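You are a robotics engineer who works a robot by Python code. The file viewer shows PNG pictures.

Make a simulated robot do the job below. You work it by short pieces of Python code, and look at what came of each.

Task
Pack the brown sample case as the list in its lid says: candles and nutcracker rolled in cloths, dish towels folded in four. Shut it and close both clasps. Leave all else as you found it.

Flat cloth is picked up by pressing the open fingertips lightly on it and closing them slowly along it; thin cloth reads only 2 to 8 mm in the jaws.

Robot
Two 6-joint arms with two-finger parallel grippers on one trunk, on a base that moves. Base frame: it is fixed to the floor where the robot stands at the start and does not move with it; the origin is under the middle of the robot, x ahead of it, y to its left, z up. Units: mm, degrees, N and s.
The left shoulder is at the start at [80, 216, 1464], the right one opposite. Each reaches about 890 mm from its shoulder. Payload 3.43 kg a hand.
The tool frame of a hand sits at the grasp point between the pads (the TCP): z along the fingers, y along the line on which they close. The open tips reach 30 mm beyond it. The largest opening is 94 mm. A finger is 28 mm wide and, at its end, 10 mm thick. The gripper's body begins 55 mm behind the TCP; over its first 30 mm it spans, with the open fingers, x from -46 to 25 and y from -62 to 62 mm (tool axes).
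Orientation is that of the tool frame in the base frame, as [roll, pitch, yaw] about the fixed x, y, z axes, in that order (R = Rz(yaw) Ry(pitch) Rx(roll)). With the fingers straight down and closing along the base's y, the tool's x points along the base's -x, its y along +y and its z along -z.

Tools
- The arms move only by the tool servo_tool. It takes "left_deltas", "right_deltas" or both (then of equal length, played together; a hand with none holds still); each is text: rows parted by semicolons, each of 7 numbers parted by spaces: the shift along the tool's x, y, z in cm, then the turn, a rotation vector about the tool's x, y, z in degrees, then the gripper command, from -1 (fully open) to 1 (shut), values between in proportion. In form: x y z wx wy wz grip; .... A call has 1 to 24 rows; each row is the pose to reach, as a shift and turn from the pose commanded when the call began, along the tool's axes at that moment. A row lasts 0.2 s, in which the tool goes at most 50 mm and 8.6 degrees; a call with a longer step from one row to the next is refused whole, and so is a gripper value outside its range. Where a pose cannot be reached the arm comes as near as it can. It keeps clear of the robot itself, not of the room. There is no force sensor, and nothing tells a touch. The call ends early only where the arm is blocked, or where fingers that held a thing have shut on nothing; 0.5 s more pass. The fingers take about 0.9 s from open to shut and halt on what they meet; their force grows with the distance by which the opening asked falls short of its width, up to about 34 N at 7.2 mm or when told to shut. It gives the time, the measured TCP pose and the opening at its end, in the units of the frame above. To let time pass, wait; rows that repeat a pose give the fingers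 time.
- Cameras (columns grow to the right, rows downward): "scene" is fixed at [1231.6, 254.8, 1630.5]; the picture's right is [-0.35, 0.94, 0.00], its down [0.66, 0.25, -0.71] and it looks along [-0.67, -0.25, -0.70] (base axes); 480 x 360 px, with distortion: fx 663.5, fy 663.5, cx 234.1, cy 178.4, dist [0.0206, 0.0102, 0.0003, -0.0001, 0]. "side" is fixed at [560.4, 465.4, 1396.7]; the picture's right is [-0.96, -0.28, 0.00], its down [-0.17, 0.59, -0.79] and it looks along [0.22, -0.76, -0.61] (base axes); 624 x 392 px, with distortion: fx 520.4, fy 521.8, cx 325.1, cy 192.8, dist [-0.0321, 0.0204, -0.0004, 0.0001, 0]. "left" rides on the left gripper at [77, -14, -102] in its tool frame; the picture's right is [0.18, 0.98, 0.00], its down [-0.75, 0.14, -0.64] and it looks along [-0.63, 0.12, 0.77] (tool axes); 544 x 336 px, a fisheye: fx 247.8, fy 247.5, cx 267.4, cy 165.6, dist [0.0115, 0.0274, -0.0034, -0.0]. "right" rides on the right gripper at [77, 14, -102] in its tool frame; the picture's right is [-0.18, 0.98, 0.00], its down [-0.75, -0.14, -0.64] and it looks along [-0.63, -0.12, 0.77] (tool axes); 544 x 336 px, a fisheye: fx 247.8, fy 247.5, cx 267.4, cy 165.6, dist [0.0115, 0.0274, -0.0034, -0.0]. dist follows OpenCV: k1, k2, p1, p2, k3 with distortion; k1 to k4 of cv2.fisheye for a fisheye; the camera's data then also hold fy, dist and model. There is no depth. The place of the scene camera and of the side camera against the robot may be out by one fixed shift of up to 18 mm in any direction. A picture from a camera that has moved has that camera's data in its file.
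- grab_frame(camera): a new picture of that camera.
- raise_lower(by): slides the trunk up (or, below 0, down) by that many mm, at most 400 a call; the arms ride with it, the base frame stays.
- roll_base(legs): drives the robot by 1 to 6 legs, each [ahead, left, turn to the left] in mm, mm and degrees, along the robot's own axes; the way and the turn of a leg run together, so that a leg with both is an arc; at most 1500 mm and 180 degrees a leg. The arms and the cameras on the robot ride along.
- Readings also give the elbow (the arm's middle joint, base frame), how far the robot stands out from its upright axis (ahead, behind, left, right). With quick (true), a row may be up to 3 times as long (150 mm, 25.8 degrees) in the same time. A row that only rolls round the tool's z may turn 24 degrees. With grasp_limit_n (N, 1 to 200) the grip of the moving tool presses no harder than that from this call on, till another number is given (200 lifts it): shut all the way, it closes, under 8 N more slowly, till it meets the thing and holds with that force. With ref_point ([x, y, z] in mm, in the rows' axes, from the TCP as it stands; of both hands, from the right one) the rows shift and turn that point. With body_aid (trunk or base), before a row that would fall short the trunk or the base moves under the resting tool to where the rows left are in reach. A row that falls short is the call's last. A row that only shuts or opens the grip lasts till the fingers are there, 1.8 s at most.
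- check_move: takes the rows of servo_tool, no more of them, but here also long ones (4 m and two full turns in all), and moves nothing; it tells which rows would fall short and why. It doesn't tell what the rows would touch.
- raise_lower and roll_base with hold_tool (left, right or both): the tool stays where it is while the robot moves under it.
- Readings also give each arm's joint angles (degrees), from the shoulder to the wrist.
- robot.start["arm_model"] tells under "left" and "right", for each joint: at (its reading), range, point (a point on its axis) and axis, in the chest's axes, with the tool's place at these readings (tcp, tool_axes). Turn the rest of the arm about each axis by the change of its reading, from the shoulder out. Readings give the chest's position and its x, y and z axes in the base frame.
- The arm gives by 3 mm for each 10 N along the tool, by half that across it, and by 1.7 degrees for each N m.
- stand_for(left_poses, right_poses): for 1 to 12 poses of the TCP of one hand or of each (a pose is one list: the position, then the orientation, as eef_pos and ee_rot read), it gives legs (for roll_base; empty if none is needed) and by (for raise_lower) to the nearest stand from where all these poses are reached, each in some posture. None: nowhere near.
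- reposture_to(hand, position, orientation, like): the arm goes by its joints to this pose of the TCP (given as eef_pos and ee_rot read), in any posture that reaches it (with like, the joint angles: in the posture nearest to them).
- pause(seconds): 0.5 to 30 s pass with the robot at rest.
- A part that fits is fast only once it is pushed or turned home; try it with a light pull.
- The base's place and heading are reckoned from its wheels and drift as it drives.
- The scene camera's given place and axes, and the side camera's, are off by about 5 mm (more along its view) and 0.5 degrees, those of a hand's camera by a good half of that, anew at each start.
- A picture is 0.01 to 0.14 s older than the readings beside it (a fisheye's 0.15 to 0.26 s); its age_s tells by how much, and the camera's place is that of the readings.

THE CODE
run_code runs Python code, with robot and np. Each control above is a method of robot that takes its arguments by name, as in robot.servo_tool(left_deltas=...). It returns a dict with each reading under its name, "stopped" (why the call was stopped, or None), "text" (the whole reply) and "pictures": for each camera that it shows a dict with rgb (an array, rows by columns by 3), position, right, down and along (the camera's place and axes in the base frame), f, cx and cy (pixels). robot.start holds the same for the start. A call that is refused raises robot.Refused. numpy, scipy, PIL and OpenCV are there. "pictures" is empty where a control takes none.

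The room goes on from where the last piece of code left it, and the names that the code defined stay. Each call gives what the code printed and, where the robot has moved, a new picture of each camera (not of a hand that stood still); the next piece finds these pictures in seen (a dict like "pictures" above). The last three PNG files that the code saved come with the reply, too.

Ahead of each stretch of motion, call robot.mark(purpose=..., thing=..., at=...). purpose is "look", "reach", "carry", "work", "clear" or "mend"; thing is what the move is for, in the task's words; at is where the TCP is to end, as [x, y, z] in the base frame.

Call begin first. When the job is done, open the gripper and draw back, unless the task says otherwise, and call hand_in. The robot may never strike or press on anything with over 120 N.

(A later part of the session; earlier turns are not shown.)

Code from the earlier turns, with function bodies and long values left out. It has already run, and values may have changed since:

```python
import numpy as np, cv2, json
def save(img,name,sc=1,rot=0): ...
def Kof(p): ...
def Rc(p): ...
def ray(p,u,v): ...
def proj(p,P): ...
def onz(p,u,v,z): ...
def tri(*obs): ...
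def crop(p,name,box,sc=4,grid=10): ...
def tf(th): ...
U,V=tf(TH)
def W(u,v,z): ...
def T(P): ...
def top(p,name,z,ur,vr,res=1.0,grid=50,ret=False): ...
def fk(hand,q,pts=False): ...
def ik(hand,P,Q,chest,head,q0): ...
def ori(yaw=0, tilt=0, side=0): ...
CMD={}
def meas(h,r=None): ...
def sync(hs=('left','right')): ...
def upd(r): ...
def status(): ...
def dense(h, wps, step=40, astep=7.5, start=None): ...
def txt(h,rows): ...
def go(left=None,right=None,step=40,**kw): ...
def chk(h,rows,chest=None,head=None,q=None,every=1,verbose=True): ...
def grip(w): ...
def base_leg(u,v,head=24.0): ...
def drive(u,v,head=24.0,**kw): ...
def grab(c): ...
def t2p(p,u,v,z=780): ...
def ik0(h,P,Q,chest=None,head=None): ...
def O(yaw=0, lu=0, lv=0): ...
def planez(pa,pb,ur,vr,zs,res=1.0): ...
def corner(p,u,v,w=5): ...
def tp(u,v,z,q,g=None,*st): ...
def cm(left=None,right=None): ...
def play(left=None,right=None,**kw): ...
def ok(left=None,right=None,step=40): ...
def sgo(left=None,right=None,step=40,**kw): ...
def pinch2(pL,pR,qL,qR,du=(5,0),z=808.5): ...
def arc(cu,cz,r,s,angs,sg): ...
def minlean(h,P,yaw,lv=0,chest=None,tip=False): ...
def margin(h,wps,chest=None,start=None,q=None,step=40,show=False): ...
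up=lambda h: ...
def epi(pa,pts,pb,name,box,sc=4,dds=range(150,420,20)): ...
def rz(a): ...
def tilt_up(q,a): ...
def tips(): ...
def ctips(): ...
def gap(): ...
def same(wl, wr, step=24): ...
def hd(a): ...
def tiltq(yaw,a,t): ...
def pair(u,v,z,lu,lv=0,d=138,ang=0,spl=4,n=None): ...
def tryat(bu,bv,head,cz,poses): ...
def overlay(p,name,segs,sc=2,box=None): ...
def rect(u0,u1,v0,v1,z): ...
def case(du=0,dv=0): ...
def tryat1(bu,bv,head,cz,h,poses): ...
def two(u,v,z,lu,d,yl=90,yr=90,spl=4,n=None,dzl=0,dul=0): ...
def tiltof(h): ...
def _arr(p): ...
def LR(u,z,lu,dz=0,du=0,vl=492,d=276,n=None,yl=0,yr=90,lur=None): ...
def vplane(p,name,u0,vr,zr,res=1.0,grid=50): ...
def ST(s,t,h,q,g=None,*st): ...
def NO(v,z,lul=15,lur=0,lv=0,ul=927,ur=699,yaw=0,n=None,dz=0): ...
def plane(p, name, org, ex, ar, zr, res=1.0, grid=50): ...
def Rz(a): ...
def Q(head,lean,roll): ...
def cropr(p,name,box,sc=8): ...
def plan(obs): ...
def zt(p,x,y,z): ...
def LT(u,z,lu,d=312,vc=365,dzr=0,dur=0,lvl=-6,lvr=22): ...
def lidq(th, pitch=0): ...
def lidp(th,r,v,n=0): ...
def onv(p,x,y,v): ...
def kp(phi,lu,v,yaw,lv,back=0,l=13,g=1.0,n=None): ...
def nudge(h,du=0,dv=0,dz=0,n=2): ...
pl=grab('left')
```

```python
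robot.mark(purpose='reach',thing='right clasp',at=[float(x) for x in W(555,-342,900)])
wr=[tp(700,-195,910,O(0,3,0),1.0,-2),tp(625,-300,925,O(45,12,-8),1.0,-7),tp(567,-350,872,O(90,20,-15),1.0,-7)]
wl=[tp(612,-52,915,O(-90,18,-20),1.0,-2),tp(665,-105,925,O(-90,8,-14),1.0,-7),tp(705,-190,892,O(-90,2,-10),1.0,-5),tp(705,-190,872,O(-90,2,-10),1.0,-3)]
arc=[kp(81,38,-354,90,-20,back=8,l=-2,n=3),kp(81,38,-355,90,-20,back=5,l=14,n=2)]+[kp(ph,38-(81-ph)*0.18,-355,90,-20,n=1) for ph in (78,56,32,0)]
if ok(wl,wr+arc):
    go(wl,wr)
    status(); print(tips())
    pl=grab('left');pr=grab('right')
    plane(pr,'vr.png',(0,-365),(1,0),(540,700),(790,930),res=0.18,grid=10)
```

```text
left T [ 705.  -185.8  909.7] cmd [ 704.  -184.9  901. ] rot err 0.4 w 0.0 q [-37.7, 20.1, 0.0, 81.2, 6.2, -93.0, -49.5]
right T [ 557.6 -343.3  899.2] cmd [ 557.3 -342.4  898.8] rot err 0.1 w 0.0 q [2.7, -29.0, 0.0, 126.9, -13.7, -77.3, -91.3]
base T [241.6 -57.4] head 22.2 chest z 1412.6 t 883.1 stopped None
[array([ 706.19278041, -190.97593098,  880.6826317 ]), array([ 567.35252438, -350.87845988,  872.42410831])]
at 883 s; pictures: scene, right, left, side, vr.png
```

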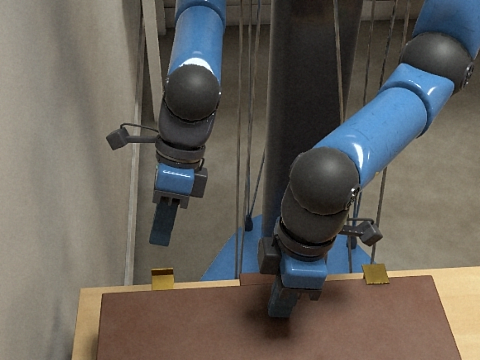

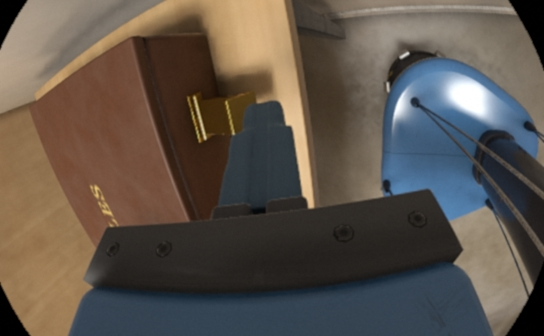

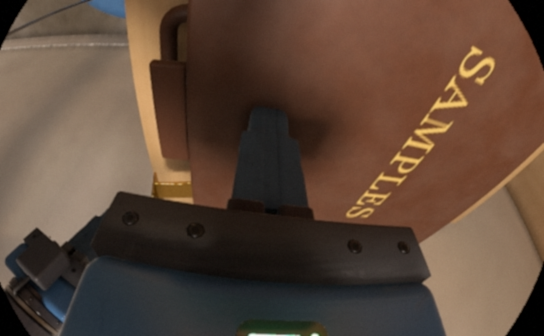

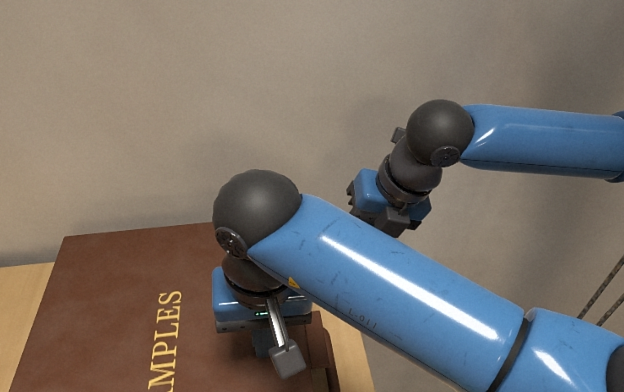

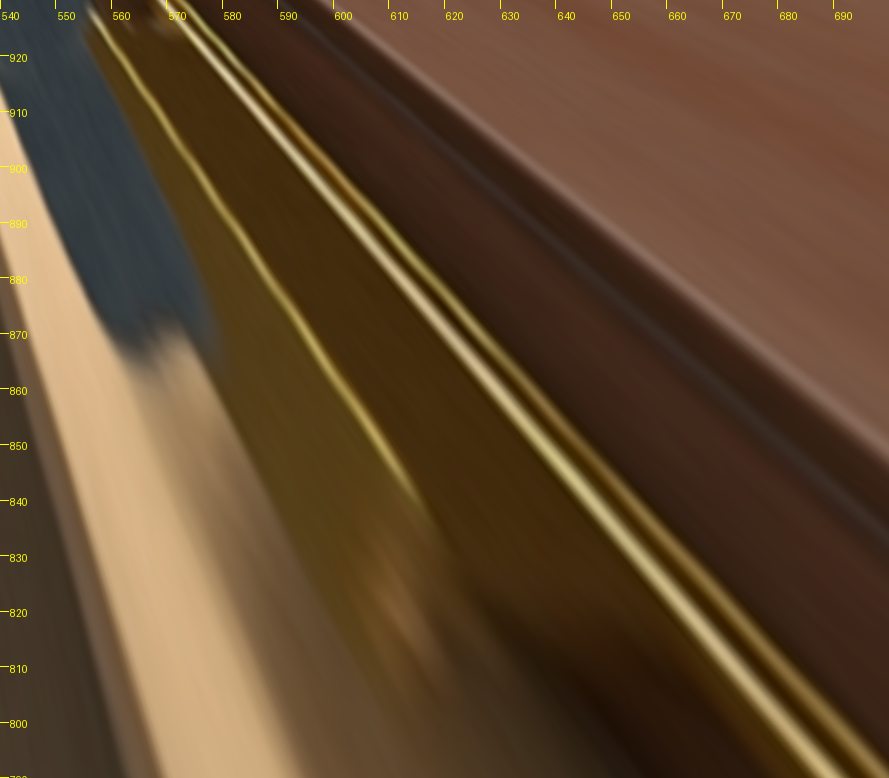

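```python
top(pr,'tr.png',861,(560,700),(-410,-290),res=0.2,grid=10)
top(pr,'tr2.png',836,(560,700),(-410,-290),res=0.2,grid=10)
```

```text
at 883 s; pictures: tr.png, tr2.png
```

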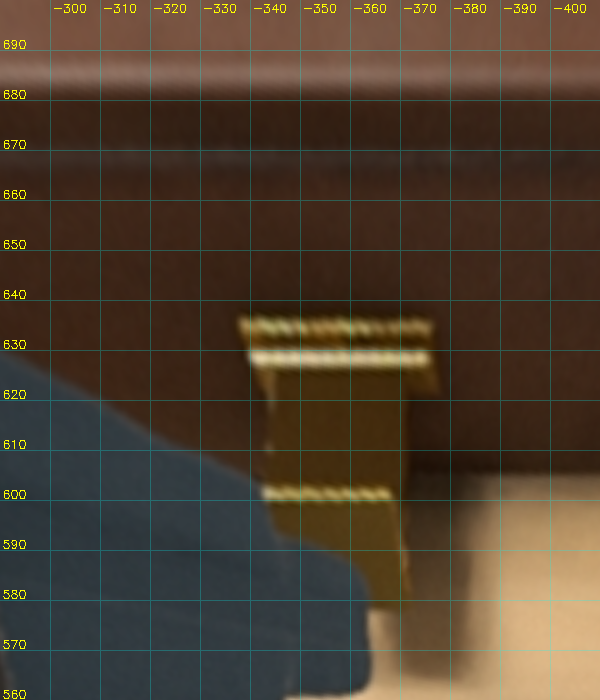

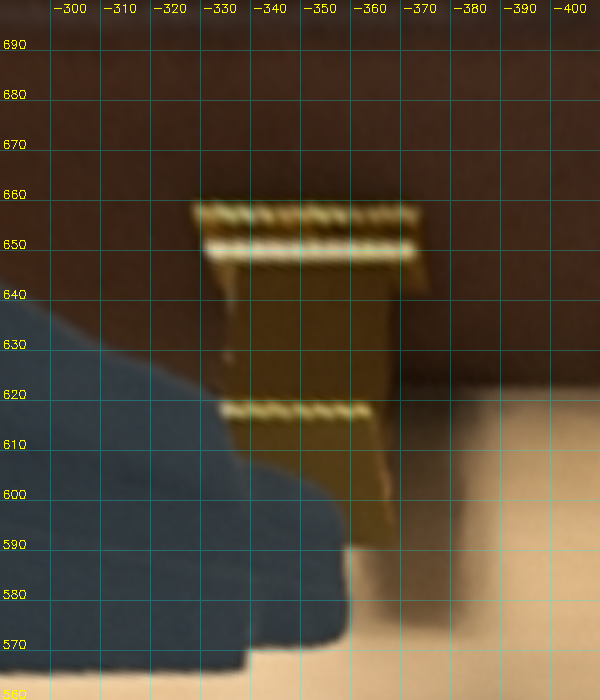

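```python
robot.mark(purpose='work',thing='right clasp, close it',at=[float(x) for x in W(622,-348,894)])
KU=648.
arc=[tp(567,-354,845,O(90,27,-17),1.0,-2),kp(81,38,-357,90,-20,back=8,l=-2,n=3),kp(81,38,-358,90,-20,back=5,l=14,n=2)]+[kp(ph,38-(81-ph)*0.18,-358,90,-20,n=1) for ph in (78,68,56,44,32,20,12,5,-2)]+[(None,None,1.0,-1)]
sgo(None,arc)
status(); print(tips())
pl=grab('left');pr=grab('right');ps=grab('side')
crop(pr,'cr.png',(150,50,330,190),sc=5)
```

```text
left T [ 705.  -185.9  909.7] cmd [ 704.  -184.9  901. ] rot err 0.4 w 0.0 q [-37.7, 20.3, 0.0, 80.8, 6.1, -93.1, -49.8]
right T [ 617.4 -348.4  893.6] cmd [ 620.9 -347.9  894.1] rot err 0.6 w 0.0 q [-1.4, -20.0, 0.0, 118.7, -20.2, -77.1, -85.4]
base T [241.4 -57.5] head 22.2 chest z 1412.6 t 886.9 stopped None
[array([ 706.2264577 , -190.96017574,  880.65596591]), array([ 627.93679476, -358.46638115,  867.95900967])]
at 887 s; pictures: scene, right, side, cr.png
```

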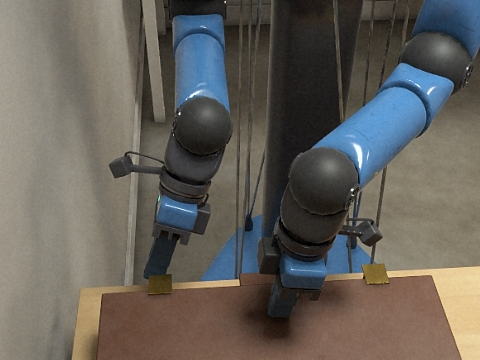

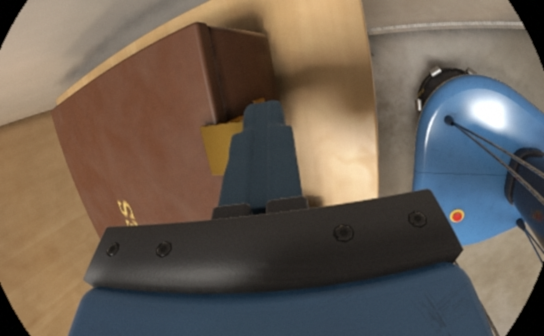

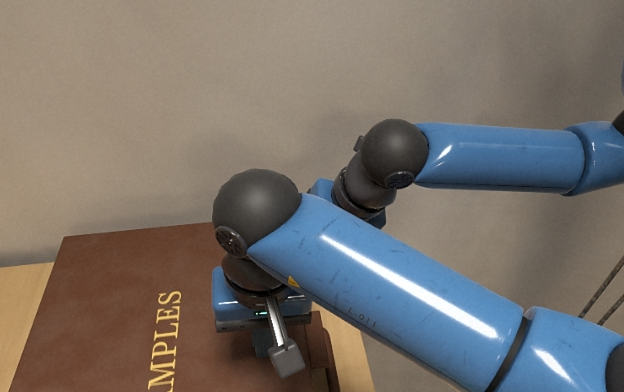

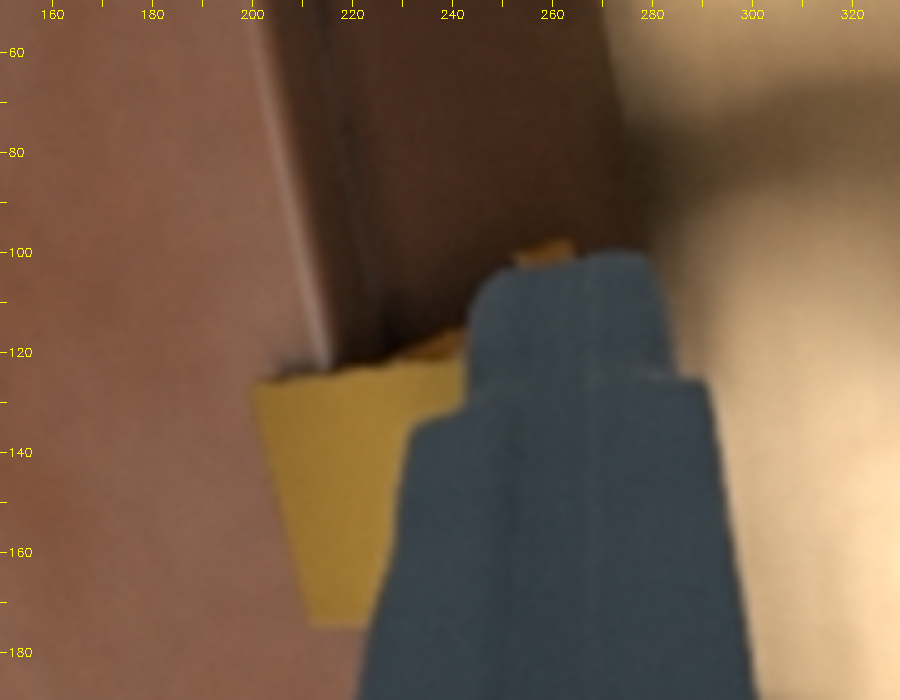

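```python
sgo(None,[nudge('right',6,0,0,3),(None,None,1.0,-1)])
status(); print(tips())
pr=grab('right');pc=grab('scene')
crop(pr,'cr.png',(150,50,330,190),sc=5)
crop(pc,'cc.png',(130,240,400,320),sc=4,grid=10)
```

```text
left T [ 705.3 -186.1  909.7] cmd [ 704.  -184.9  901. ] rot err 0.6 w 0.0 q [-37.7, 20.3, 0.0, 80.7, 6.0, -92.9, -49.8]
right T [ 620.9 -348.7  894.6] cmd [ 626.9 -347.9  894.1] rot err 0.7 w 0.0 q [-1.3, -19.3, 0.0, 118.3, -20.1, -77.5, -85.6]
base T [241.6 -57.5] head 22.2 chest z 1412.6 t 887.8 stopped None
[array([ 706.56237309, -191.22417975,  880.66919087]), array([ 631.4220359 , -358.73080862,  868.95900967])]
at 888 s; pictures: scene, right, side, cr.png, cc.png
```

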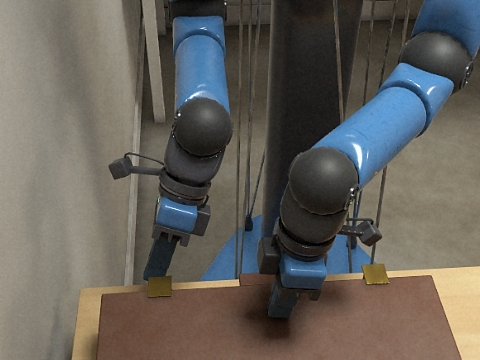

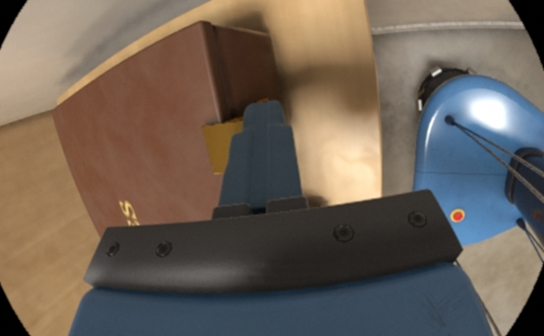

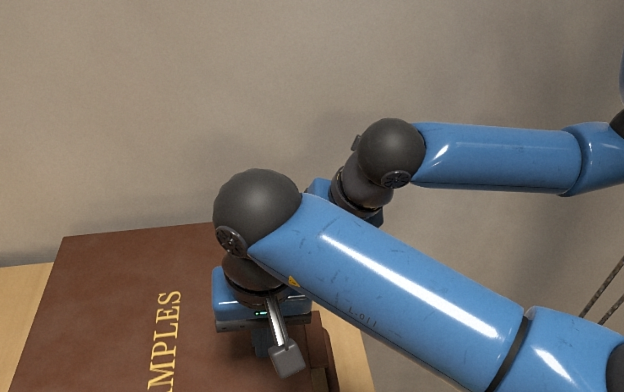

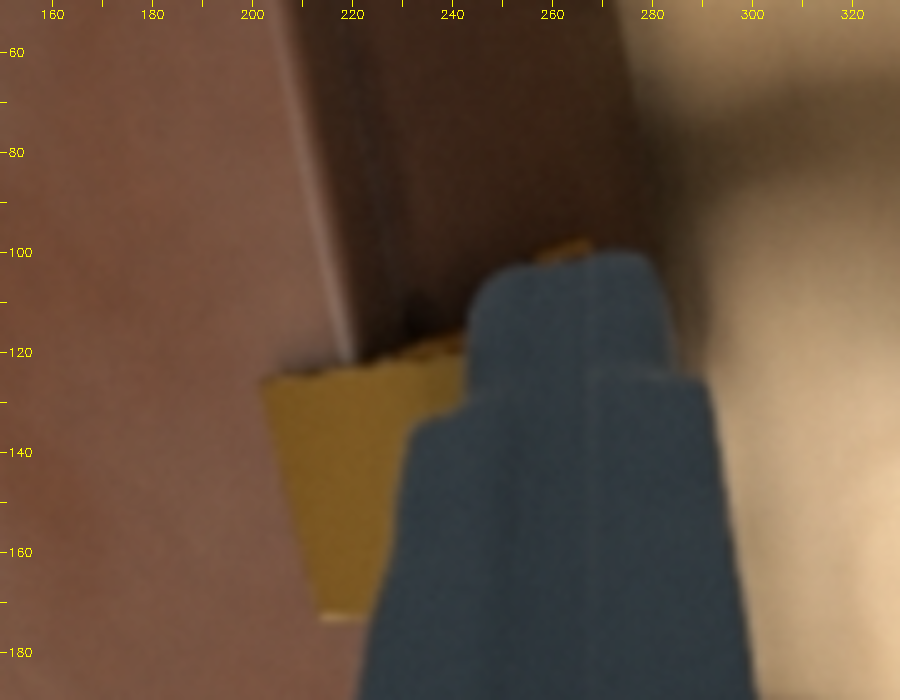

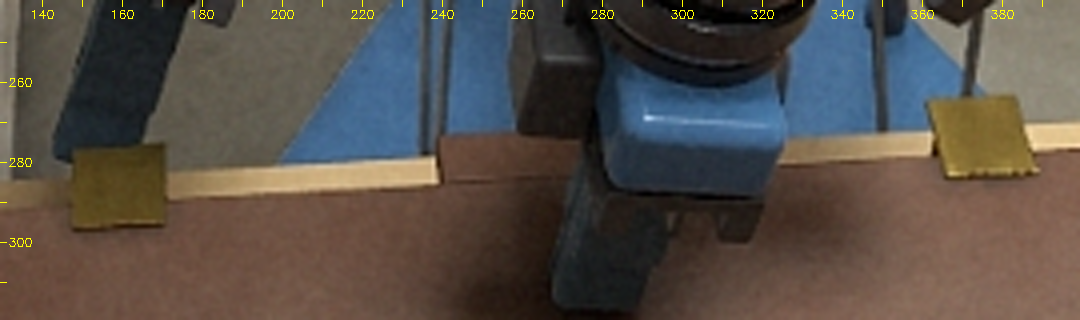

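```python
robot.mark(purpose='clear',thing='sample case',at=[float(x) for x in W(560,-330,985)])
wr=[tp(605,-358,878,O(90,22,-18),1.0,-2),tp(570,-335,965,O(90,18,-8),-1.0,-5)]
wl=[tp(705,-190,900,O(-90,3,-10),1.0,-2),tp(620,40,975,O(-90,15,-6),-1.0,-7)]
sgo(wl,wr)
status(); print(tips())
pl=grab('left');pr=grab('right');pc=grab('scene');ps=grab('side')
crop(pc,'cc.png',(130,240,400,320),sc=4,grid=10)
crop(ps,'cs.png',(260,215,350,305),sc=9)
```

```text
left T [ 612.4   42.9 1002.7] cmd [ 612.4   43.1 1003.3] rot err 0.3 w 93.6 q [-19.4, -11.4, 0.0, 136.0, 0.3, -108.6, -69.5]
right T [ 561.5 -331.3  993.1] cmd [ 561.  -330.9  992.8] rot err 0.2 w 93.6 q [6.0, -23.6, 0.0, 142.4, -5.7, -99.9, -98.5]
base T [241.6 -57.5] head 22.2 chest z 1412.6 t 890.7 stopped None
[array([619.94475678,  39.80590938, 974.35106136]), array([ 570.46795152, -335.48863471,  965.31261893])]
at 891 s; pictures: scene, right, left, side, cc.png, cs.png
```

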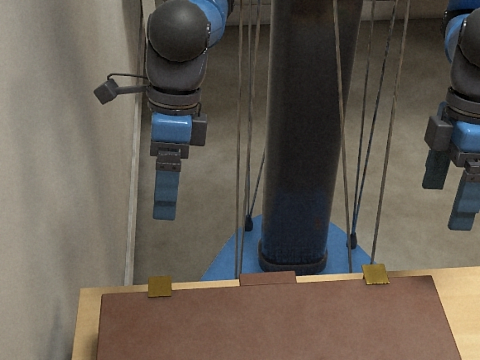

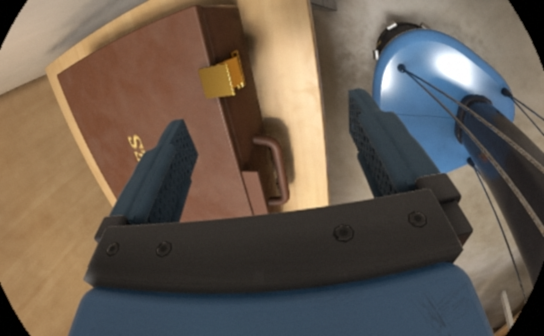

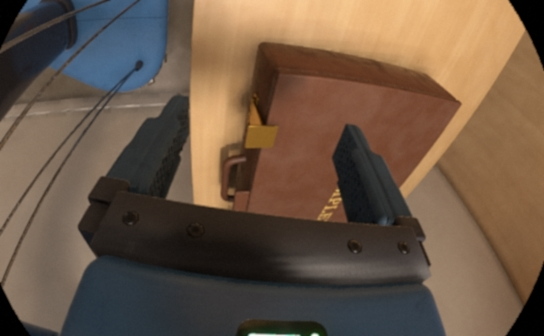

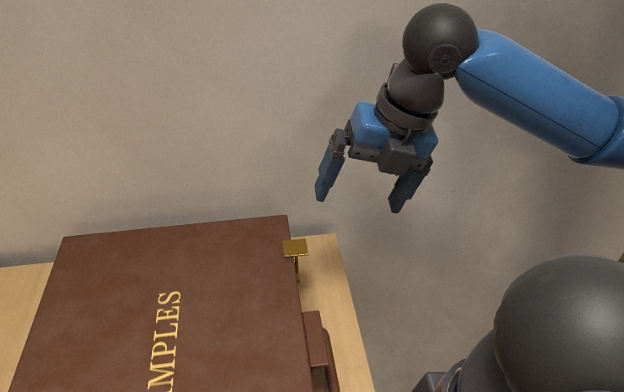

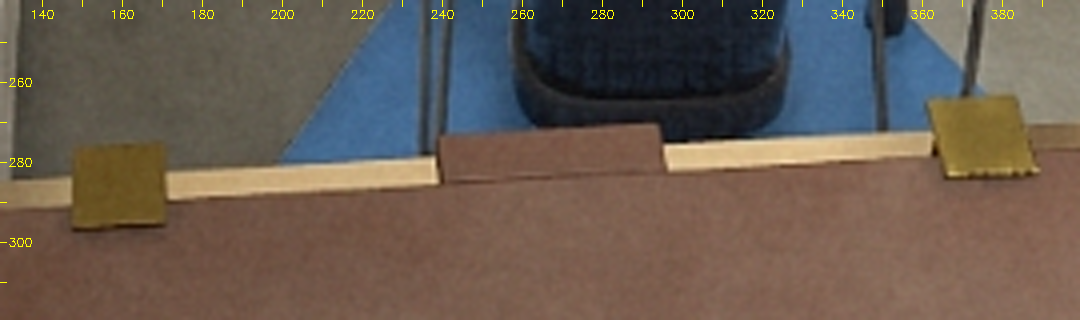

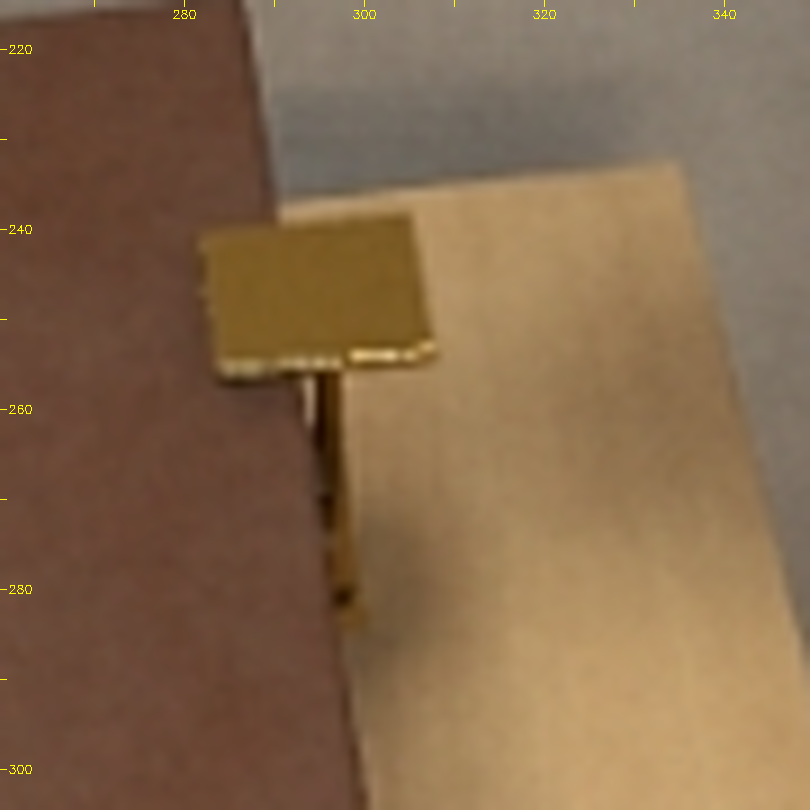

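Request:
hand_in()

```text
Handed in.
```

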